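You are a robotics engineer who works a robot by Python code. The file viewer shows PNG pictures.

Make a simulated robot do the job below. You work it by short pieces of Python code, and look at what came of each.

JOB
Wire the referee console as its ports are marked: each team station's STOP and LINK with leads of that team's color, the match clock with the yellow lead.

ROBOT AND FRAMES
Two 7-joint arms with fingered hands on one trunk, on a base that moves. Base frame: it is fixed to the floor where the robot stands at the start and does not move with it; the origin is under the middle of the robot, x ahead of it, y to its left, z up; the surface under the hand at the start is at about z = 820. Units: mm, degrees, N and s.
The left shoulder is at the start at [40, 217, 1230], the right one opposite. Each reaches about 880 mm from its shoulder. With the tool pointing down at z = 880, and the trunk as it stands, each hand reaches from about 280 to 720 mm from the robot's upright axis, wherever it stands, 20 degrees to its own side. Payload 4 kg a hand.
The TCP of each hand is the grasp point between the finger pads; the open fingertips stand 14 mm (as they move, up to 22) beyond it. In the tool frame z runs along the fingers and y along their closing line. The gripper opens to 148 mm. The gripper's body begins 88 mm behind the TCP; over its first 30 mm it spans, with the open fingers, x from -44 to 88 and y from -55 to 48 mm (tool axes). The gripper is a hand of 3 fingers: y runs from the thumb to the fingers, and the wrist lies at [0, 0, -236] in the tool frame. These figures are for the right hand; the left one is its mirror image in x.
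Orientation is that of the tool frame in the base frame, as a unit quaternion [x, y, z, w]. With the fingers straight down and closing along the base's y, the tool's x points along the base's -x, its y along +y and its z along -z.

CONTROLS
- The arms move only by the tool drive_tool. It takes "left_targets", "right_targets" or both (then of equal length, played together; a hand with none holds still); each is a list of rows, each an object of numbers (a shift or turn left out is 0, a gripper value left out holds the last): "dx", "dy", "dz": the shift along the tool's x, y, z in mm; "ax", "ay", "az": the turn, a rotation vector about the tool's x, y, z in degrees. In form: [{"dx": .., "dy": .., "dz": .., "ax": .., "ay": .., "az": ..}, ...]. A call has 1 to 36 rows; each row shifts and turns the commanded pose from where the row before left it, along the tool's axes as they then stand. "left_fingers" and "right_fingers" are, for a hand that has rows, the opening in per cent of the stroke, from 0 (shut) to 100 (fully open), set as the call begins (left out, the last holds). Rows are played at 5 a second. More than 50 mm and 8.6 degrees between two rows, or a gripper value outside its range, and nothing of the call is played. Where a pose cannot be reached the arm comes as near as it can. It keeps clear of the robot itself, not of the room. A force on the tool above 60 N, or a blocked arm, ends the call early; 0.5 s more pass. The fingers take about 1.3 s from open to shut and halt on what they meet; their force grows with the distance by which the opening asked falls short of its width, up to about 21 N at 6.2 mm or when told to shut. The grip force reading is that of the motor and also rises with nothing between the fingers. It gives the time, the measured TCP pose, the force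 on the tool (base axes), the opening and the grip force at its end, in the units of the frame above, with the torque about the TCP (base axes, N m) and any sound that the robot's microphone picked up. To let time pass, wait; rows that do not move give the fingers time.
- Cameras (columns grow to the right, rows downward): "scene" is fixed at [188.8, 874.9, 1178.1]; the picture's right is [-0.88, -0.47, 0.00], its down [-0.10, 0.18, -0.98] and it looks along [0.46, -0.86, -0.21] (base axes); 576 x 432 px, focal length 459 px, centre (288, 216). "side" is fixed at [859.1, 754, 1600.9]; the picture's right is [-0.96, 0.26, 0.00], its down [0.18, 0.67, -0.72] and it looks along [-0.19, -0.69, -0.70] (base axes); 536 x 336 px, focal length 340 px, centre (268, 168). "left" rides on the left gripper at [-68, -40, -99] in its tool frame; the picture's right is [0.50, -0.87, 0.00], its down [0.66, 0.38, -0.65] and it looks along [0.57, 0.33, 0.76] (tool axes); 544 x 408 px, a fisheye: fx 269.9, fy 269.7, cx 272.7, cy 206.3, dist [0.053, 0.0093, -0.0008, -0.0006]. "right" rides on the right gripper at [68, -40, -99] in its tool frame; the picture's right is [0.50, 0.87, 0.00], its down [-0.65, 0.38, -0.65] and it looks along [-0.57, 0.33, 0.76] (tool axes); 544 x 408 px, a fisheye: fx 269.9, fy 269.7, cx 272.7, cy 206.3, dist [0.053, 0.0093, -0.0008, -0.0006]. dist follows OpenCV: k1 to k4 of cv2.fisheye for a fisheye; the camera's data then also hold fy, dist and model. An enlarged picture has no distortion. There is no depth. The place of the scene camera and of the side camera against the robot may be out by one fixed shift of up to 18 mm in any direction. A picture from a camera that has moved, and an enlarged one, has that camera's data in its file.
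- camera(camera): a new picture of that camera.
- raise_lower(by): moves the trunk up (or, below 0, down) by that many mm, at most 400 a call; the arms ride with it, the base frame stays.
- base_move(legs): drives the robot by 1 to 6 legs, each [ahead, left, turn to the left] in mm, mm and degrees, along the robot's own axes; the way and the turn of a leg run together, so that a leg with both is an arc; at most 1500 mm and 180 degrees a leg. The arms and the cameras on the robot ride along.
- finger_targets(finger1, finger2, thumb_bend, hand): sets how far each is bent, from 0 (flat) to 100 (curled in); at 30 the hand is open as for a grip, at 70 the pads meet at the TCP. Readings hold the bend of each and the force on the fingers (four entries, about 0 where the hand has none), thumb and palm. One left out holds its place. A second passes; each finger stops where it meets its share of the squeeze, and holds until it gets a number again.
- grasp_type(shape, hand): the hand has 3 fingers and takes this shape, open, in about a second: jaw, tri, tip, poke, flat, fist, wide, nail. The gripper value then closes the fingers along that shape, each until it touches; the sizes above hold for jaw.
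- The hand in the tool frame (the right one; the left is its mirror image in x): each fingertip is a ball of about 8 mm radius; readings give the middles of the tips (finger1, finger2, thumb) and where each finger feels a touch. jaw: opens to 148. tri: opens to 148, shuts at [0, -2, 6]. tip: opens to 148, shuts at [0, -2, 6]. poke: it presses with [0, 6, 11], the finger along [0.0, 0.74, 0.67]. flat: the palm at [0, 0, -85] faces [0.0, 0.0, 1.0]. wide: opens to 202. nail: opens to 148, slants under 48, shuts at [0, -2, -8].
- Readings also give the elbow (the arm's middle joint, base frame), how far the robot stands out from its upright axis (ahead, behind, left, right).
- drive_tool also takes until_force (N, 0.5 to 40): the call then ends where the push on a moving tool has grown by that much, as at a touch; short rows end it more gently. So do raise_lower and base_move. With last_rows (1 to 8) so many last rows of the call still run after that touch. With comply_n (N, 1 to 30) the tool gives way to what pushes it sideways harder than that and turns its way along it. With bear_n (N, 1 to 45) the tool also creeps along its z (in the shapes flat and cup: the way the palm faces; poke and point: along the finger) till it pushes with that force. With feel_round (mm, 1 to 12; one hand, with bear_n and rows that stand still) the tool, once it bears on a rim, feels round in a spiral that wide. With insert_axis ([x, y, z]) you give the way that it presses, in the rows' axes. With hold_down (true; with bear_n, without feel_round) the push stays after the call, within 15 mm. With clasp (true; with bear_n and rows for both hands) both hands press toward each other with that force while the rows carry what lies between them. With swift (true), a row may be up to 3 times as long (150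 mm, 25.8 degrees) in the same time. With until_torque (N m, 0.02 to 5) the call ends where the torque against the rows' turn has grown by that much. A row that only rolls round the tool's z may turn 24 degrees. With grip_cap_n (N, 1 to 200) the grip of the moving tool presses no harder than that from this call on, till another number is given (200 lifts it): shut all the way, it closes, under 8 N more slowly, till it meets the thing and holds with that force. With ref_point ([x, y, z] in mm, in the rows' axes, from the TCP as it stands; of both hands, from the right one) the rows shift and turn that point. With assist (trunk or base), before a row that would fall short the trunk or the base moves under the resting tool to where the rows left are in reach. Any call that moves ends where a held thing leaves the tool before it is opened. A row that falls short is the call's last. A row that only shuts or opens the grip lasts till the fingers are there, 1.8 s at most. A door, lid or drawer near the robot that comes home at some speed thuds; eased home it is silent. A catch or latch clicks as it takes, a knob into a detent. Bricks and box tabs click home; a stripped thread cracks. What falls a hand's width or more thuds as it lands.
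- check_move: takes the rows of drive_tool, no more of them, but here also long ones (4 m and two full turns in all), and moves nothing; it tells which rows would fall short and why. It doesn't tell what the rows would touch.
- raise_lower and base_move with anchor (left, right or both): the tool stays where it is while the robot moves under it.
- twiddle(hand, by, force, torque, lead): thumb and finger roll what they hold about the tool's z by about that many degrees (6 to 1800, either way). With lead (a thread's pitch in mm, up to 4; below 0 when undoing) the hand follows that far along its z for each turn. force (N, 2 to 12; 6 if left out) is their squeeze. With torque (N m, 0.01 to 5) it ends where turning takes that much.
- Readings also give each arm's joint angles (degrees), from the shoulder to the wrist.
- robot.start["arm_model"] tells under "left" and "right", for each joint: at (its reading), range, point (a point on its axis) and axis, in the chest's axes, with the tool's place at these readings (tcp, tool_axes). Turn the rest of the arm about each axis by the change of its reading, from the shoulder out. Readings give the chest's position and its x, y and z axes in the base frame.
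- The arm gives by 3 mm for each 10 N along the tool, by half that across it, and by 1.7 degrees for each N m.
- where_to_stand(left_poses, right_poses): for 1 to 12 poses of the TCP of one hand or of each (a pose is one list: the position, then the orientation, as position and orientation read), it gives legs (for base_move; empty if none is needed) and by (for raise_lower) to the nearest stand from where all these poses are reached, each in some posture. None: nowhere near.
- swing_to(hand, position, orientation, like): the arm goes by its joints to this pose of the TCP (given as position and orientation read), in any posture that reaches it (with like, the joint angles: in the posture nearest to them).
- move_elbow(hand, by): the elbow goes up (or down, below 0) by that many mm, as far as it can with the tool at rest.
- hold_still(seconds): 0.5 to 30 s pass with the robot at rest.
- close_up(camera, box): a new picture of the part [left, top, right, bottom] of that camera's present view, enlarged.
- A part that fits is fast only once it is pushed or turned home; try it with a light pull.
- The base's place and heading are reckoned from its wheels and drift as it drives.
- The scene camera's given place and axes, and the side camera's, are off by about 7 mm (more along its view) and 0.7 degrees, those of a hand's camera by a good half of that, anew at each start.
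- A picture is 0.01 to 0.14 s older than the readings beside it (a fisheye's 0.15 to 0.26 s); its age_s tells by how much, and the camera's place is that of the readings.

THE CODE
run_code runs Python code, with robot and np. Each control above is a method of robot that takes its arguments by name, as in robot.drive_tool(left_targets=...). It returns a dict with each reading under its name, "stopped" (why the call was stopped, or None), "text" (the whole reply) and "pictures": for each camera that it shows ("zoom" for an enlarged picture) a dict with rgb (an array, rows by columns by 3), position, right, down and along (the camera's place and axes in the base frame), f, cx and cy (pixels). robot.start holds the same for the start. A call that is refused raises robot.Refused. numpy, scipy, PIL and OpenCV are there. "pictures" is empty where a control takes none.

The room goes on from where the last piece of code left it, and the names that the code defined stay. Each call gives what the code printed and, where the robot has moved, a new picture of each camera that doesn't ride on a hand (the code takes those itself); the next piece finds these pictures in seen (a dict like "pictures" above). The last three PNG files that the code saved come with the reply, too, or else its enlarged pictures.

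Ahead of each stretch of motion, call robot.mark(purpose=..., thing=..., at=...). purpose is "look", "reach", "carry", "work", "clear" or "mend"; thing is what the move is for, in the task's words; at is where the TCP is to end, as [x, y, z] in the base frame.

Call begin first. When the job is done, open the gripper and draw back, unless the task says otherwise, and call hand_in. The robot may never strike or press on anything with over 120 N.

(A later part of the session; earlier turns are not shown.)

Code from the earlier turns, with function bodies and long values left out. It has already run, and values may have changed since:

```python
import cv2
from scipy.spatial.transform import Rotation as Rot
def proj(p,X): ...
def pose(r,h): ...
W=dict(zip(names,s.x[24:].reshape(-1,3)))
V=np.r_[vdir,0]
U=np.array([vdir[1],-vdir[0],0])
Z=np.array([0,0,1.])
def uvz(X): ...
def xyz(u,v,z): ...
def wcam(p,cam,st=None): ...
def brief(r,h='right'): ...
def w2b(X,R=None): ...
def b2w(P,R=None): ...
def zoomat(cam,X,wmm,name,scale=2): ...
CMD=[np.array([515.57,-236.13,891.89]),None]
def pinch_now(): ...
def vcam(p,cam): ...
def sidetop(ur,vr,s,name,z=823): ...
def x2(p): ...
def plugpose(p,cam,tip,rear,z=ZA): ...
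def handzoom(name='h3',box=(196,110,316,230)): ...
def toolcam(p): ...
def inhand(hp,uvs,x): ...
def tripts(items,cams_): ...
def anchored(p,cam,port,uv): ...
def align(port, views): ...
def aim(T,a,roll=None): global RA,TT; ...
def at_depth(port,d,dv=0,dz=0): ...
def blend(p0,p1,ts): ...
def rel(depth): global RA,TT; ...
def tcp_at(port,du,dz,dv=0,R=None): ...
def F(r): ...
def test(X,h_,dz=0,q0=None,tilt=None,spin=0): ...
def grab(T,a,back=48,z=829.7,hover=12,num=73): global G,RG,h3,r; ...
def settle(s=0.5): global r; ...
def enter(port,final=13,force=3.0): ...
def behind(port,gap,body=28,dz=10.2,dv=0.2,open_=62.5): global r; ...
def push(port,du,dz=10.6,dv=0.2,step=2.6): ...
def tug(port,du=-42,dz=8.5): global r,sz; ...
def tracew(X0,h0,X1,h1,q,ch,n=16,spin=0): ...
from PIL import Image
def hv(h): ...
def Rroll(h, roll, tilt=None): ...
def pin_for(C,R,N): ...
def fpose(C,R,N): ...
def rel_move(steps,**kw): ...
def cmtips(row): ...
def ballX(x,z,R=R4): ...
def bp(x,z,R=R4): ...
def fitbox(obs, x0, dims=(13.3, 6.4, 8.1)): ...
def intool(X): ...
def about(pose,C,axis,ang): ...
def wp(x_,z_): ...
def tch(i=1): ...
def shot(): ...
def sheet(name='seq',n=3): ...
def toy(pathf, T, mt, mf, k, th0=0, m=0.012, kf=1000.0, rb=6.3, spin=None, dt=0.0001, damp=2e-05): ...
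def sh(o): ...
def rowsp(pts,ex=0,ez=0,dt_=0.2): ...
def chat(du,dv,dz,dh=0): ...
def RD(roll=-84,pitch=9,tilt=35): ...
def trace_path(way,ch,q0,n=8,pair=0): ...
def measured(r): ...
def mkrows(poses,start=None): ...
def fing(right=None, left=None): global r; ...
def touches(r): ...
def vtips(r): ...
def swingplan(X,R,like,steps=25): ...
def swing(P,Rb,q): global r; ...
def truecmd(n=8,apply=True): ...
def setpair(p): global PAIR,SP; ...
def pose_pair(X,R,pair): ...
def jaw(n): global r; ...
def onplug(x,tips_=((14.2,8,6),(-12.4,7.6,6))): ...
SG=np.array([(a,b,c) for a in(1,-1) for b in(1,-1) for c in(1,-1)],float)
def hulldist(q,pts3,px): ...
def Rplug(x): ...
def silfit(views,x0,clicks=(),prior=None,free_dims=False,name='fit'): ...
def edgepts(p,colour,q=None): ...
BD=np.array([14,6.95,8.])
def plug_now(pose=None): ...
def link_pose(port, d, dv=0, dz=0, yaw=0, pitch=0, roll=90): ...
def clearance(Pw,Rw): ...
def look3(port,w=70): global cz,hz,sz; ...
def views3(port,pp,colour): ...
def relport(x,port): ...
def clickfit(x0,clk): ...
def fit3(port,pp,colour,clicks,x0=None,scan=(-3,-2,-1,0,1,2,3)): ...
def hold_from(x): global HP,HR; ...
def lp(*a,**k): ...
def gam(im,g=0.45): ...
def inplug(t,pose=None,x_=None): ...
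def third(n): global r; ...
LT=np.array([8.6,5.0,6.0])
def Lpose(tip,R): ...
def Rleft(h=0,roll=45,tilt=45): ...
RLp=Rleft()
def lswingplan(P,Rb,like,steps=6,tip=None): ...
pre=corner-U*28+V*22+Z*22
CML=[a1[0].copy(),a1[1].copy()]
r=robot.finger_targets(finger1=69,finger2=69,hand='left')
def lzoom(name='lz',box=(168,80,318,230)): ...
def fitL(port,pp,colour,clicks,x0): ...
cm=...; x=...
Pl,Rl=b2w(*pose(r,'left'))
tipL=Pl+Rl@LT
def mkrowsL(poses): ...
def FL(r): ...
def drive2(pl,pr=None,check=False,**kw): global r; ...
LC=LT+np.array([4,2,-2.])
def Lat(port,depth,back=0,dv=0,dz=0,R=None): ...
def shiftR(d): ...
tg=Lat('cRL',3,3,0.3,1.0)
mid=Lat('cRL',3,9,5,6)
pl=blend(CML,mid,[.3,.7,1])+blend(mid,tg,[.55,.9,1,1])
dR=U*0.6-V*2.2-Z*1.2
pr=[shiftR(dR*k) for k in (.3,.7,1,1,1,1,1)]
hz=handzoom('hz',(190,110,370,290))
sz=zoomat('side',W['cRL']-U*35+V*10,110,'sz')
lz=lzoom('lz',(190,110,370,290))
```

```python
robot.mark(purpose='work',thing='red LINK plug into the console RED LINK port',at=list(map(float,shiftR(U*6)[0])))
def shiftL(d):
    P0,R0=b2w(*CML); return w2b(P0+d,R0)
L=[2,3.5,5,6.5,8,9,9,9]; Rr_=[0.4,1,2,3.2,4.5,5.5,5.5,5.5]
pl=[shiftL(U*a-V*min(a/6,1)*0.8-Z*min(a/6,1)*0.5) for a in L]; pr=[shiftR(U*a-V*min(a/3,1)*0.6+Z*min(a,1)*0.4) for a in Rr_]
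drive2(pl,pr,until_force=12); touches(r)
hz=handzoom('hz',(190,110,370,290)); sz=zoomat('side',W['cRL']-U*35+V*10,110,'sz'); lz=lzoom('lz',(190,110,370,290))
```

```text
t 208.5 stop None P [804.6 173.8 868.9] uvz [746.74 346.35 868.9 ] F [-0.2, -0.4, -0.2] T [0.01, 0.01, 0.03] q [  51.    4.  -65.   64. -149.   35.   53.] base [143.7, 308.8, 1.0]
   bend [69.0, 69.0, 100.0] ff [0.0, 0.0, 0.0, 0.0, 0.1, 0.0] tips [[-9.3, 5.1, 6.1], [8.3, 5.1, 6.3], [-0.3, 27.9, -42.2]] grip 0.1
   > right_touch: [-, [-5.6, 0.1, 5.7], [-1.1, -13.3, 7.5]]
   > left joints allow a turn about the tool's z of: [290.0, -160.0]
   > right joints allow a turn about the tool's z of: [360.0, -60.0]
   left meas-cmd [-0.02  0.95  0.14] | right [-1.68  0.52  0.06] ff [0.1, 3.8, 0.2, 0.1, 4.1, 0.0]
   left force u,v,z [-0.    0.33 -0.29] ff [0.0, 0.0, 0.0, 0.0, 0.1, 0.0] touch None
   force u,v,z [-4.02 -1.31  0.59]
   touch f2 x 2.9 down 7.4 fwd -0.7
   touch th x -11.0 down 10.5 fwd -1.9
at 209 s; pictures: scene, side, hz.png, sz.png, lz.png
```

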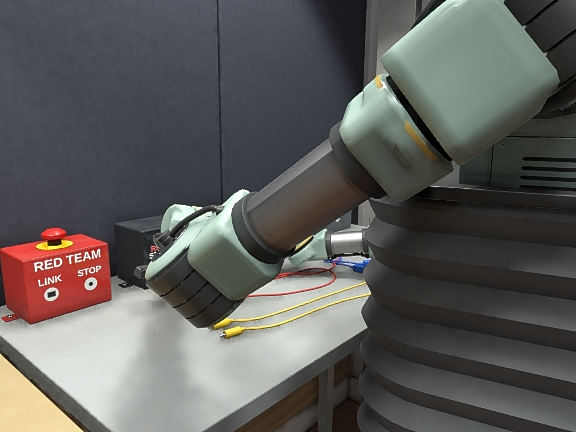

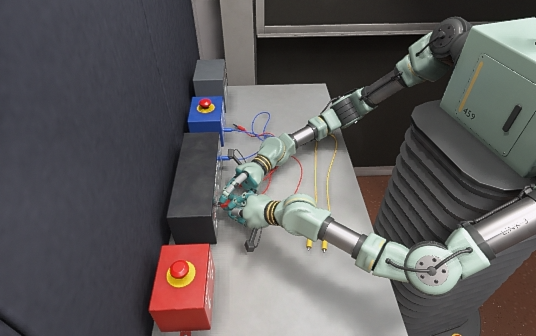

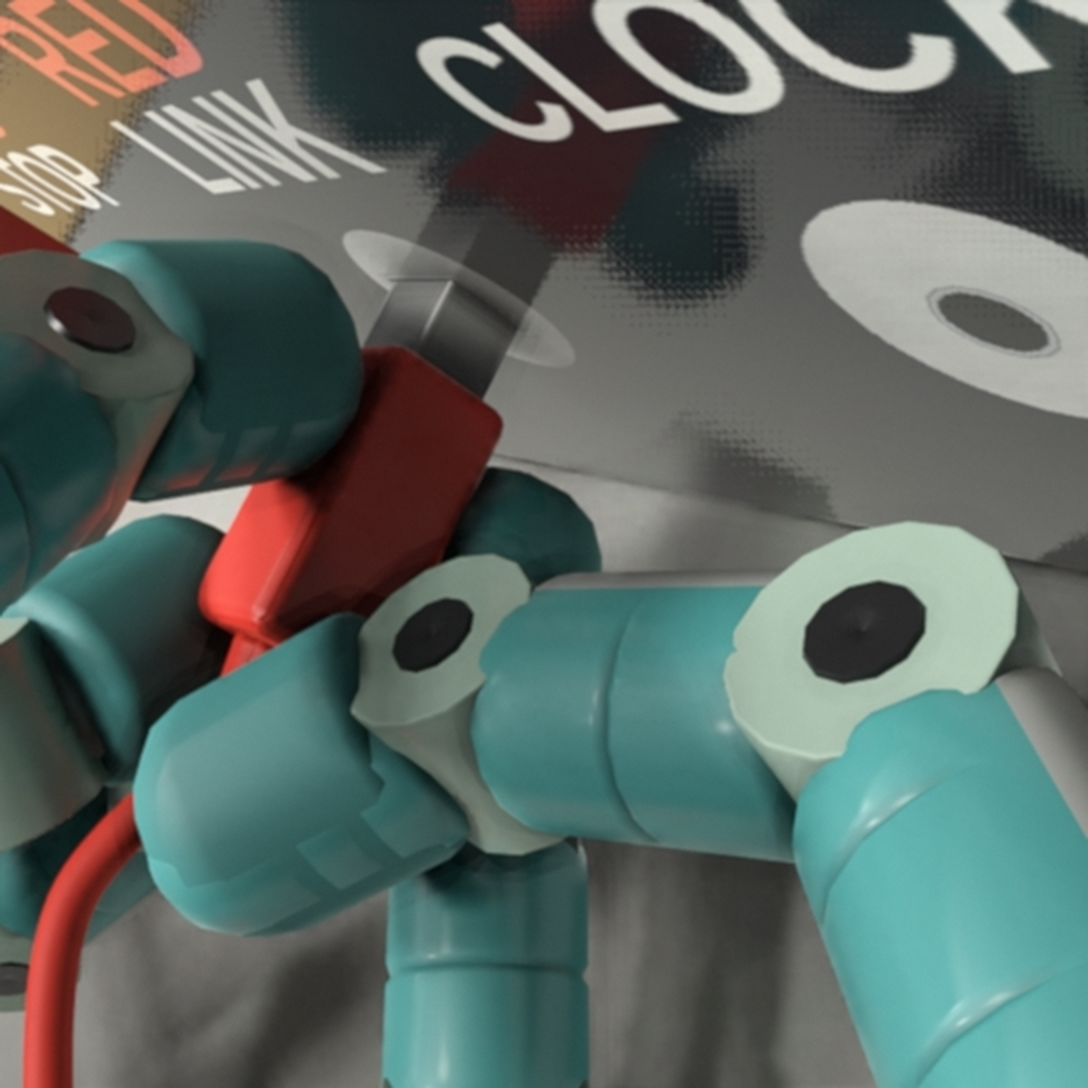

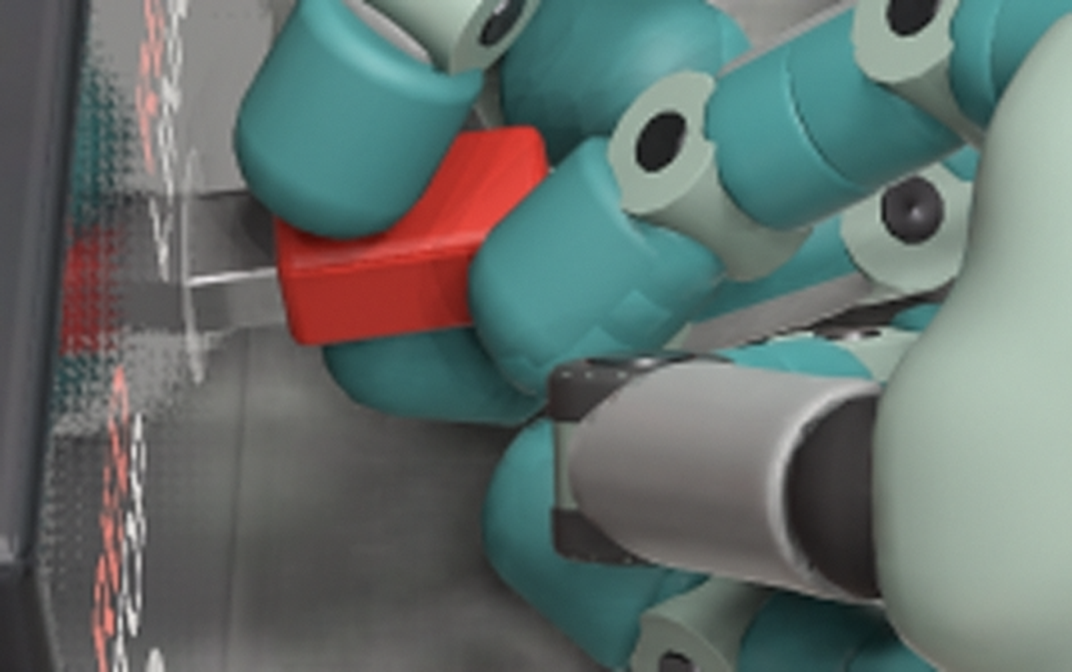

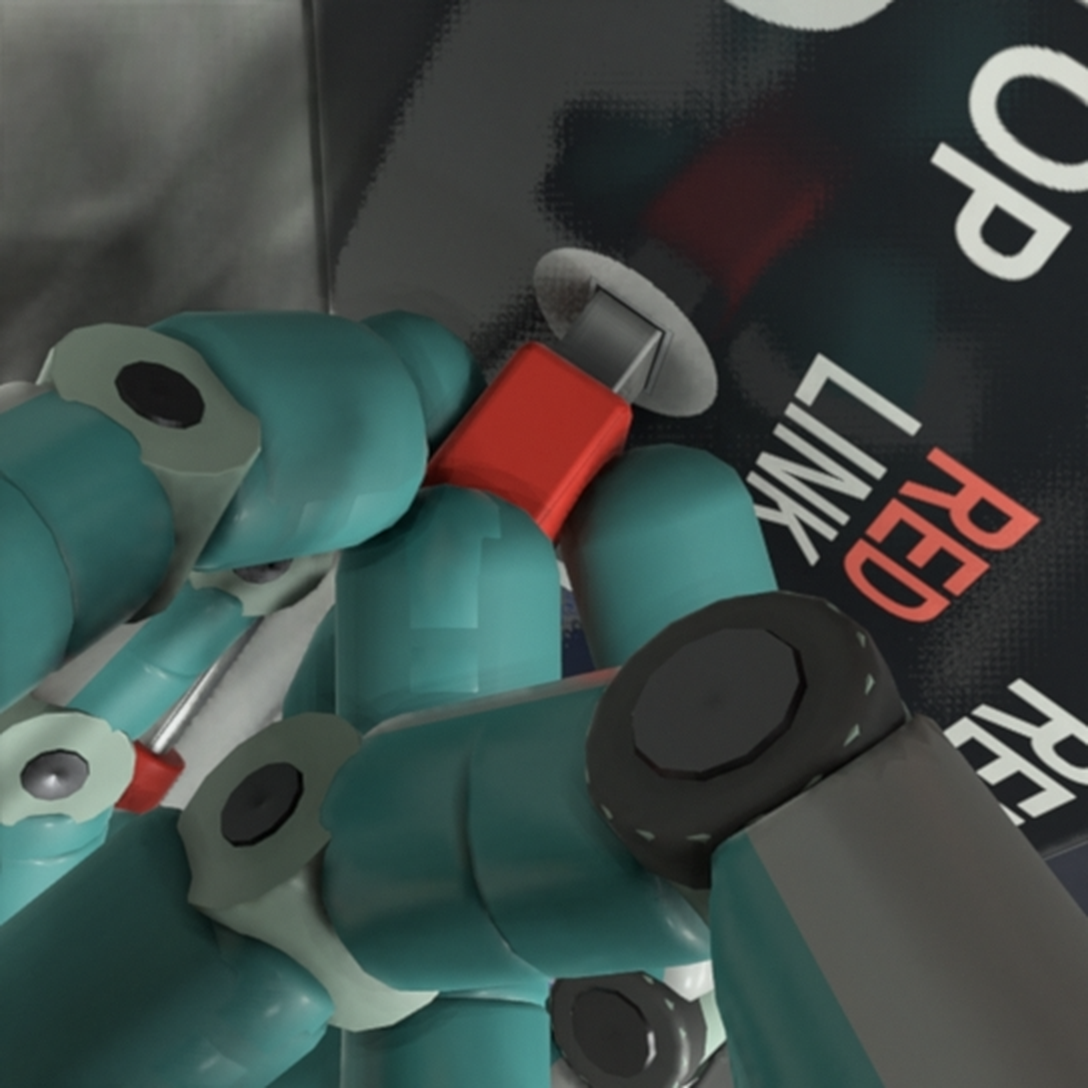

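```python
x,cm=fitL('cRL',[(456,297),(193,265),(625,330)],'red',[],np.r_[uvz(W['cRL']-U*23-V*3+Z*0),8,0,90])
hold_from(x); print([inplug(t).round(1).tolist() for t in vtips(r)])
Pl,Rl=b2w(*pose(r,'left')); 
def inplugW(X): return Rot.from_euler('x',x[5],degrees=True).as_matrix()@Rplug(x).T@(X-xyz(*x[:3]))
print('left sphere in plug',inplugW(Pl+Rl@LC).round(1),'rel port',uvz(Pl+Rl@LC-W['cRL']))
ims=[]
for key,p_ in (('s',sz),('h',hz),('l',lz)):
    q=cm[key]; im=np.ascontiguousarray(p_['rgb']).copy()
    for t,rr in ((LC,9.3),(LT,7.5)):
        X=Pl+Rl@np.array(t); c=proj(q,X); rad=rr*q['f']/((X-q['position'])@q['along'])
        cv2.circle(im,(int(c[0]),int(c[1])),int(rad),(255,255,0),1)
    for s_ in SG:
        c=proj(q,xyz(*x[:3])+Rplug(x)@(s_*BD)); cv2.circle(im,(int(c[0]),int(c[1])),3,(0,255,0),-1)
    Image.fromarray(im).save('o'+key+'.png')
```

```text
right port residual [-2.6  -0.04 -1.63]
   side port residual [-0.3   0.52 -0.48]
   left port residual [-3.72 -1.83 -1.06]
centre [761.4 308.2 864.1] head 6.5 pitch 0.9 roll 93.4 sd [0.  0.  0.  0.3 0.2 0.4] n [69, 86, 71] rms 0.59 
   tip - port uvz [3.59 0.78 0.41]
   plug in hand: x 0.0 down -0.1 fwd -4.8 ypr [16.2 13.9 -1.7]
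[[-25.5, -14.3, 5.3], [7.0, -3.3, -11.6], [10.5, -1.7, 14.4]]
left sphere in plug [-15.7  14.5   7.9] rel port [-39.85  10.44   8.97]
at 209 s; pictures: os.png, oh.png, ol.png
```

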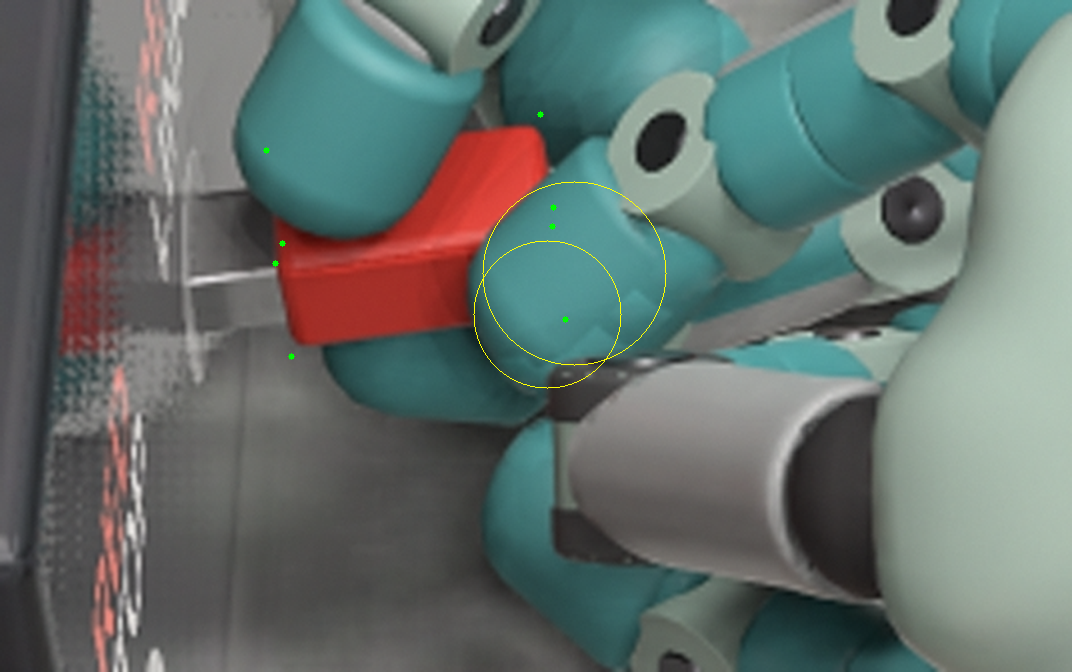

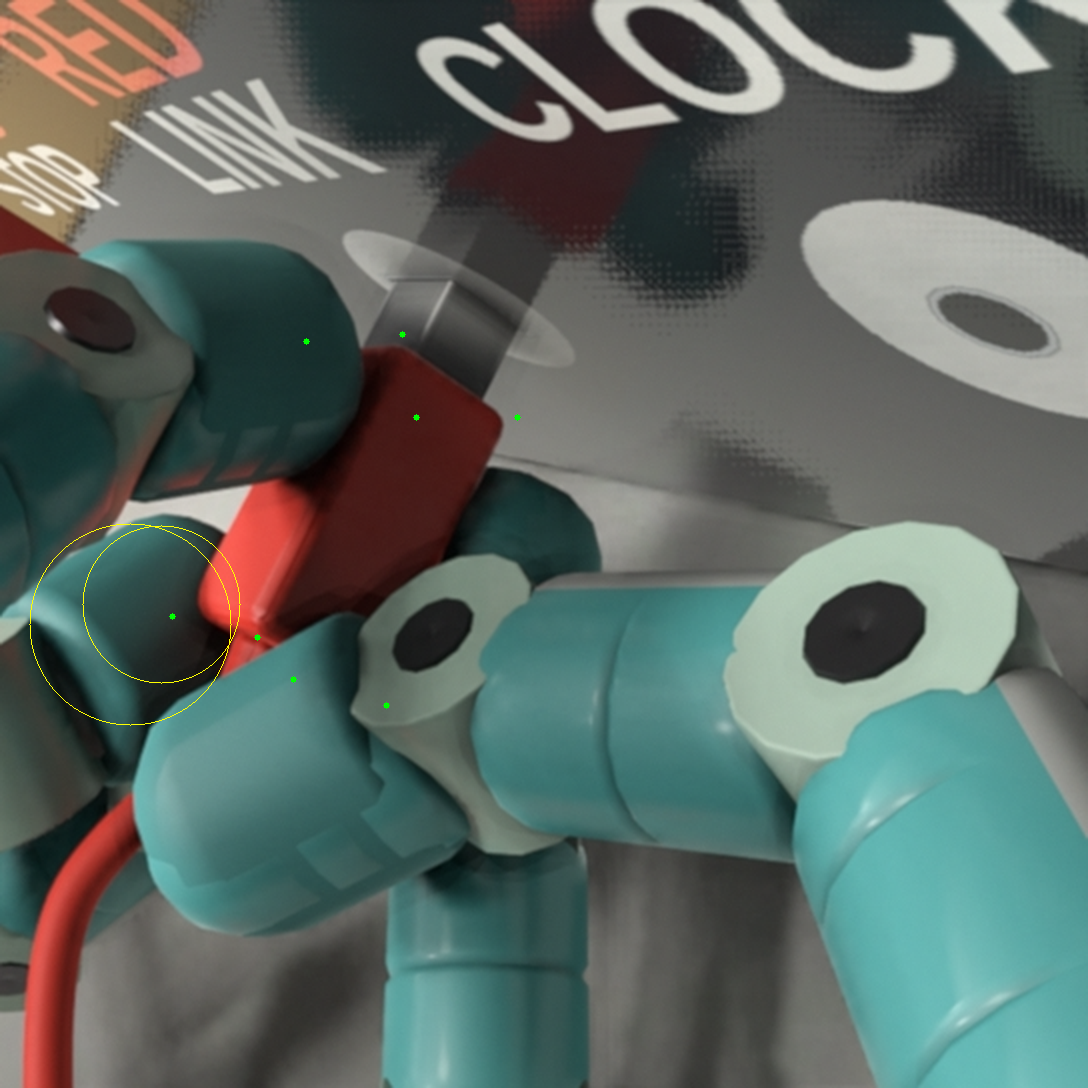

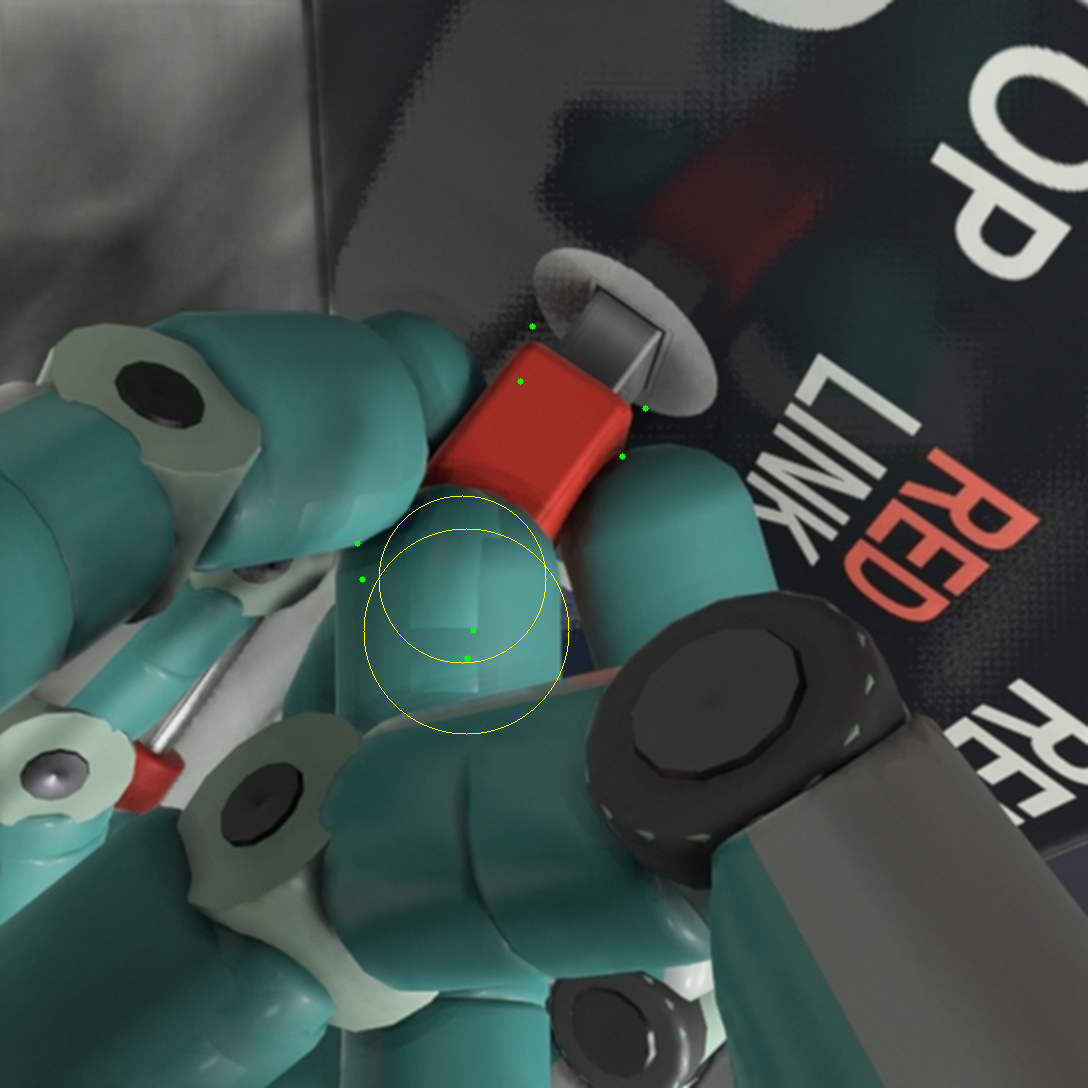

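```python
robot.mark(purpose='mend',thing='left fingertip back behind the red LINK plug',at=list(map(float,CML[0])))
def Lat(port,depth,back=0,dv=0,dz=0,R=None):
    R=RLp if R is None else R
    return w2b(W[port]+U*(depth-26.5-21.6-back)+V*(8.2+dv)+Z*(7.0+dz)-R@LT,R)
# the left arm lands about 0.9 mm left of its aim
tg=Lat('cRL',2.6,2.5,-0.8,0.4); mid=Lat('cRL',2.6,3.5,2.5,0.6)
pl=blend(CML,mid,[.4,.85,1])+blend(mid,tg,[.6,1,1,1])
dR=-U*1.3+V*1.9-Z*0.3
pr=[shiftR(dR*k) for k in (.1,.4,.8,1,1,1,1)]
drive2(pl,pr); touches(r)
def lookL(port):
    global hz,sz,lz
    hz=handzoom('hz',(190,110,370,290)); sz=zoomat('side',W[port]-U*35+V*10,110,'sz'); lz=lzoom('lz',(190,110,370,290))
lookL('cRL')
```

```text
t 211.0 stop None P [792.6 170.7 869.2] uvz [735.72 340.69 869.2 ] F [0.3, 0.1, -0.3] T [0.04, 0.03, 0.03] q [  50.    4.  -64.   68. -153.   37.   55.] base [143.7, 308.8, 1.0]
   bend [69.0, 69.0, 100.0] ff [0.0, 0.0, 0.1, 0.1, 0.0, 0.0] tips [[-9.3, 5.1, 6.1], [8.3, 5.1, 6.3], [0.0, 27.4, -39.0]] grip 0.0
   > right_touch: [-, [-4.9, 0.3, 5.8], [-0.4, -14.6, 8.4]]
   > left joints allow a turn about the tool's z of: [280.0, -160.0]
   > right joints allow a turn about the tool's z of: [360.0, -60.0]
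   left meas-cmd [-0.04  0.26 -0.89] | right [-0.44 -1.1  -0.92] ff [0.0, 3.4, 0.1, 0.0, 4.5, 0.1]
   left force u,v,z [ 0.36  0.36 -0.46] ff [0.0, 0.0, 0.1, 0.1, 0.0, 0.0] touch None
   force u,v,z [-0.58 -1.38  0.92]
   touch f2 x 2.7 down 7.1 fwd -0.0
   touch th x -12.4 down 11.3 fwd -1.4
at 213 s; pictures: scene, side, hz.png, sz.png, lz.png
```

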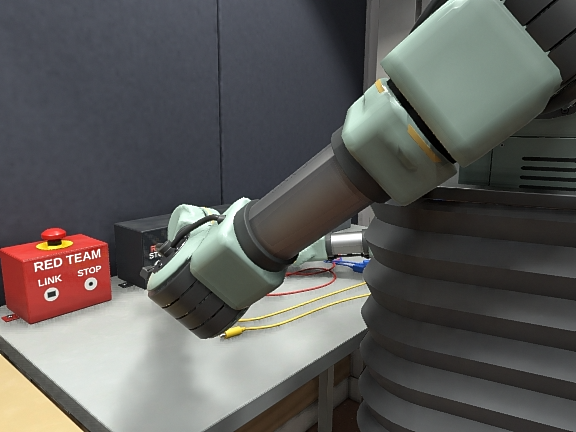

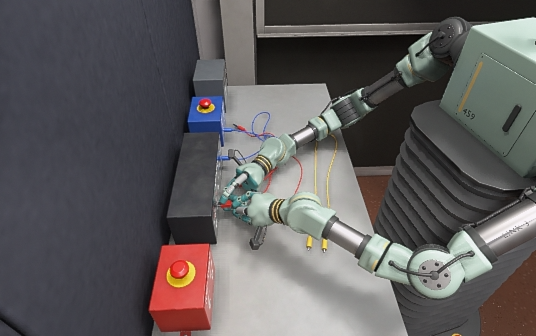

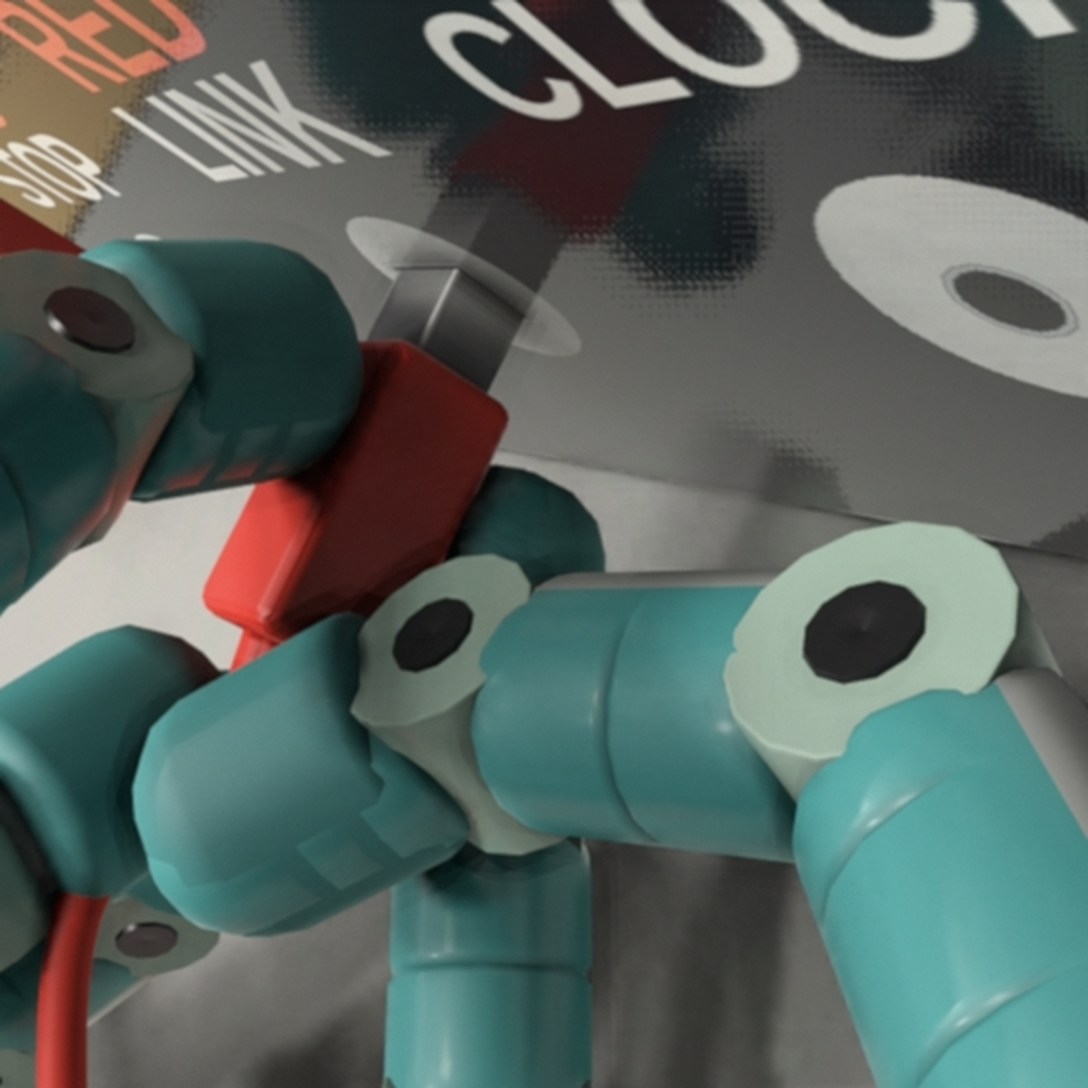

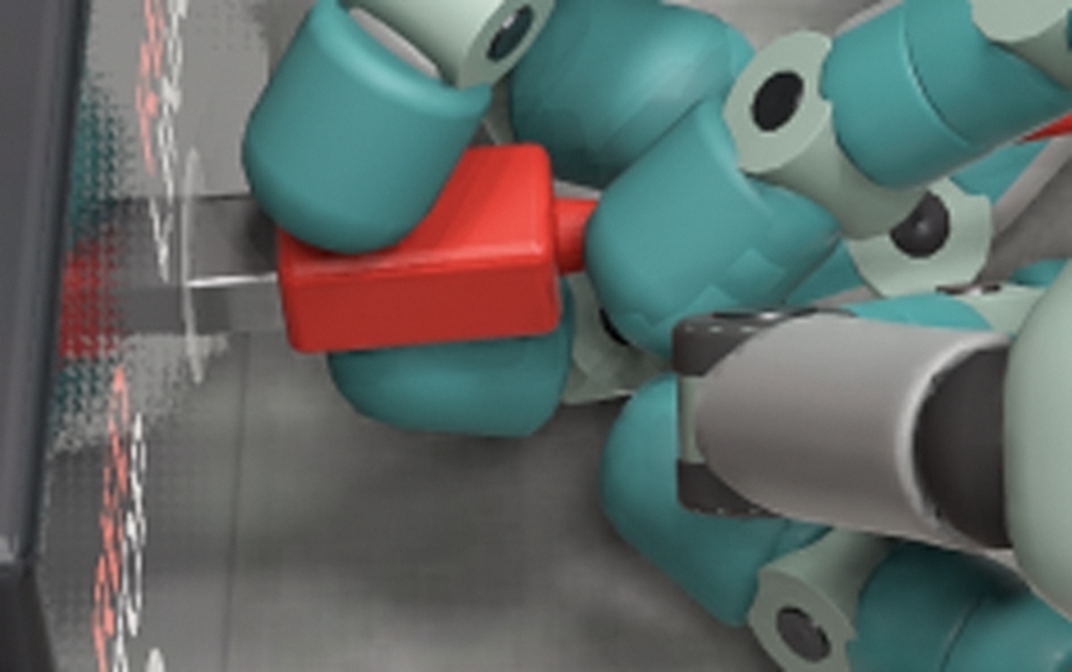

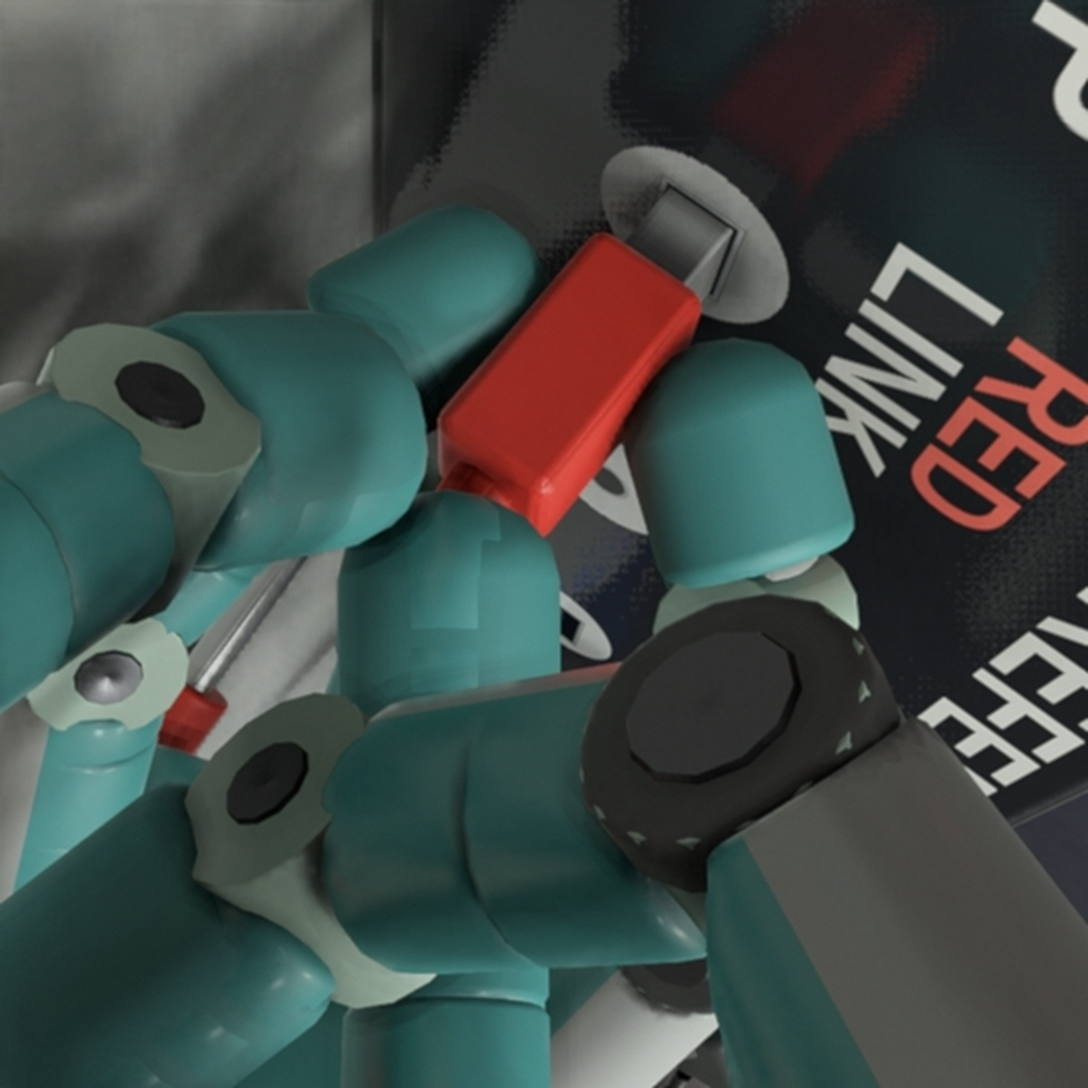

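```python
def overlayL():
    Pl,Rl=b2w(*pose(r,'left')); print('left ball in plug',inplugW(Pl+Rl@LT).round(1),'by cmd',inplugW(b2w(*CML)[0]+b2w(*CML)[1]@LT).round(1))
    for key,p_ in (('s',sz),('h',hz),('l',lz)):
        q=cm[key]; im=np.ascontiguousarray(p_['rgb']).copy()
        X=Pl+Rl@LT; c=proj(q,X); rad=7.7*q['f']/((X-q['position'])@q['along']); cv2.circle(im,(int(c[0]),int(c[1])),int(rad),(255,255,0),1); cv2.circle(im,(int(c[0]),int(c[1])),3,(255,255,0),-1)
        Image.fromarray(im).save('o'+key+'.png')
x,cm=fitL('cRL',[(460,286),(193,265),(695,233)],'red',[],np.r_[uvz(W['cRL']-U*23-V*1.3+Z*0),4,0,91])
hold_from(x); print([inplug(t).round(1).tolist() for t in vtips(r)]); overlayL()
```

```text
right port residual [-2.97  0.3  -1.19]
   side port residual [-0.3   0.52 -0.48]
   left port residual [-2.93 -1.78 -0.61]
centre [761.3 309.1 863.3] head 4.4 pitch -0.7 roll 90.5 sd [0.  0.  0.  0.3 0.2 0.4] n [96, 114, 77] rms 0.59 
   tip - port uvz [3.55 0.63 0.34]
   plug in hand: x 0.0 down -1.0 fwd -3.4 ypr [18.1 11.9 -4.2]
[[-25.8, -14.1, 6.6], [4.7, -2.9, -10.9], [9.9, -0.2, 14.7]]
left ball in plug [-24.3  10.9   6.7] by cmd [-24.3  10.7   7.7]
at 215 s; pictures: os.png, oh.png, ol.png
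```

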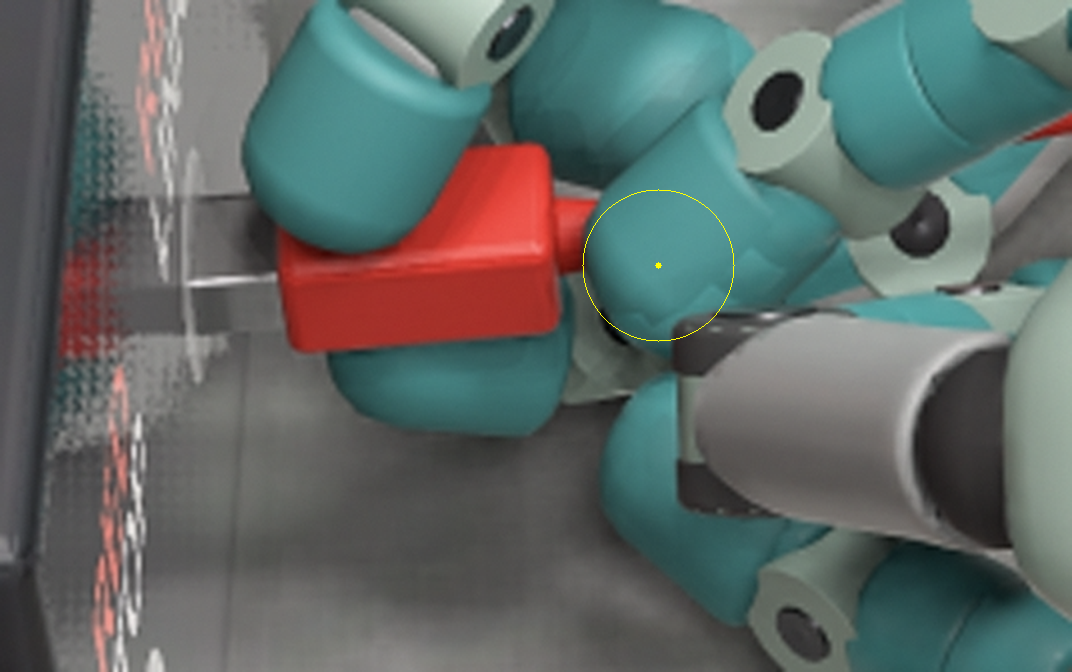

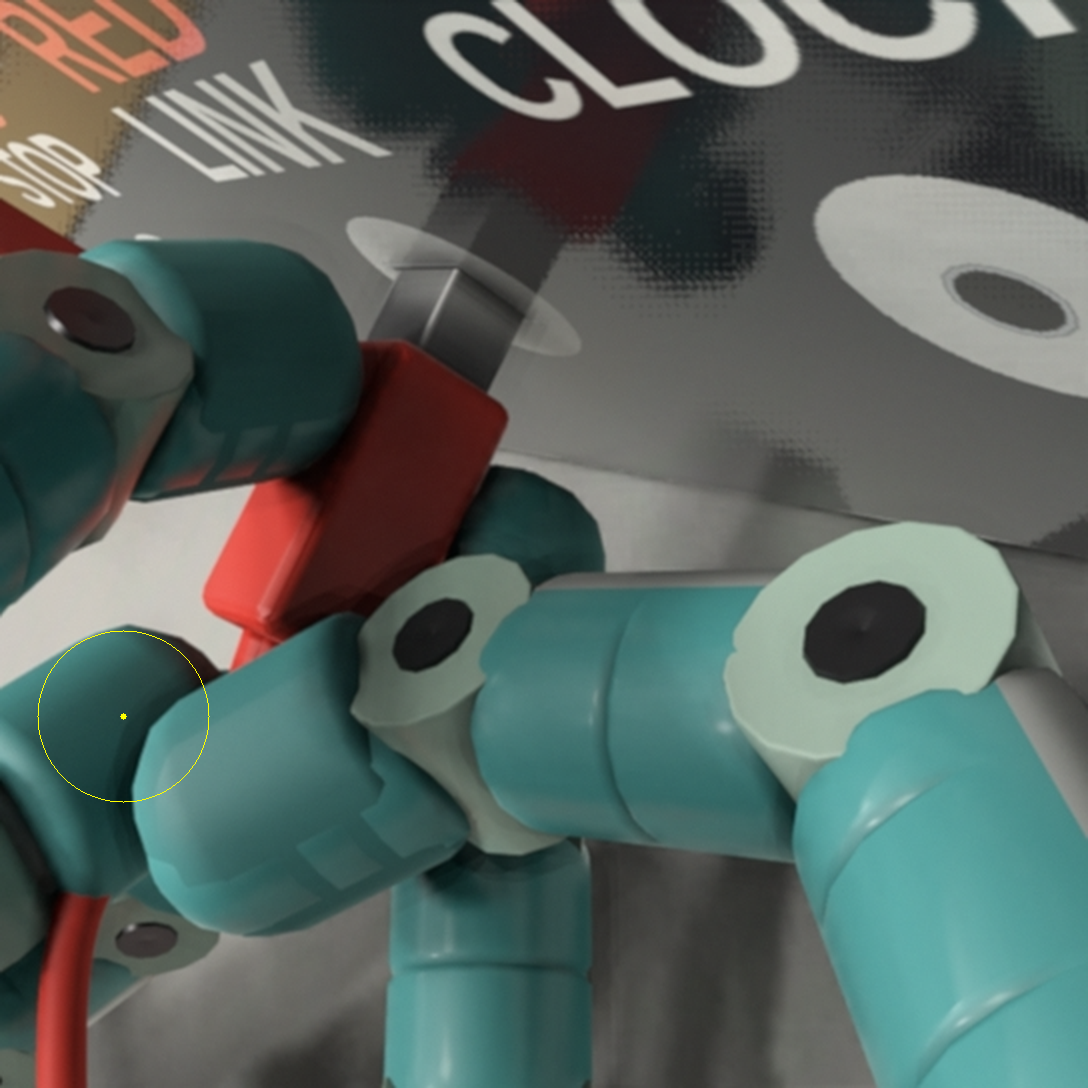

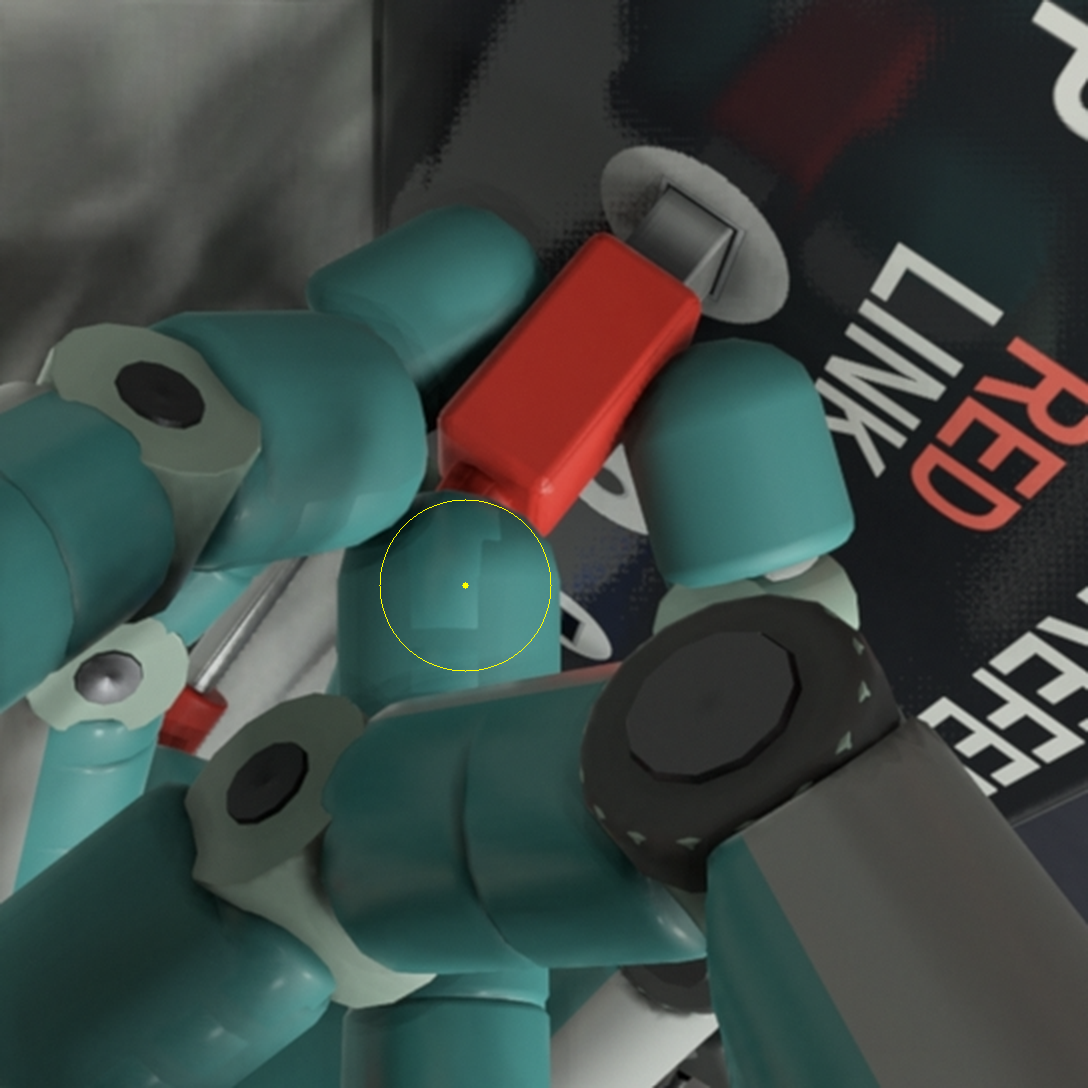

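```python
robot.mark(purpose='work',thing='red LINK plug into the console RED LINK port',at=list(map(float,shiftL(U*8)[0])))
L=[0.5,1.2,2.2,3.5,5,6.5,7.5,7.5,7.5]; Rr_=[0,0,0,0.4,1.0,1.8,2.5,2.5,2.5]; sv=[.5,1,1,1,1,1,1,1,1]
pl=[shiftL(U*a-V*s*0.9-Z*s*0.2) for a,s in zip(L,sv)]; pr=[shiftR(U*a+V*s*1.5+Z*s*0.6) for a,s in zip(Rr_,sv)]
drive2(pl,pr,until_force=11); touches(r)
lookL('cRL')
```

```text
t 217.0 stop None P [796.4 170.5 869.1] uvz [739.47 341.33 869.1 ] F [-5.5, 2.8, 0.9] T [0.02, -0.02, -0.09] q [  51.    4.  -66.   66. -151.   36.   55.] base [143.7, 308.9, 1.0]
   bend [69.0, 70.0, 100.0] ff [0.0, 5.9, 0.0, 0.0, 0.0, 0.0] tips [[-9.3, 5.1, 6.1], [6.4, 2.8, 7.1], [0.0, 27.4, -39.0]] grip 3.5
   > left_touch: [-, [8.5, -0.4, 15.6], -]
   > right_touch: [-, [-4.4, 0.4, 5.9], [-0.7, -13.8, 7.9]]
   > left joints allow a turn about the tool's z of: [280.0, -160.0]
   > right joints allow a turn about the tool's z of: [360.0, -60.0]
   left meas-cmd [-3.79  1.77 -0.79] | right [-0.22 -0.77 -1.07] ff [0.1, 3.8, 0.0, 0.1, 4.5, 0.1]
   left force u,v,z [-4.06  1.17  0.16] ff [0.0, 5.9, 0.0, 0.0, 0.0, 0.0] touch [None, [8.5, -0.4, 15.6], None]
   force u,v,z [-1.02 -2.42  0.27]
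   touch f2 x 2.5 down 6.9 fwd 0.4
   touch th x -11.6 down 10.8 fwd -1.6
at 217 s; pictures: scene, side, hz.png, sz.png, lz.png
```

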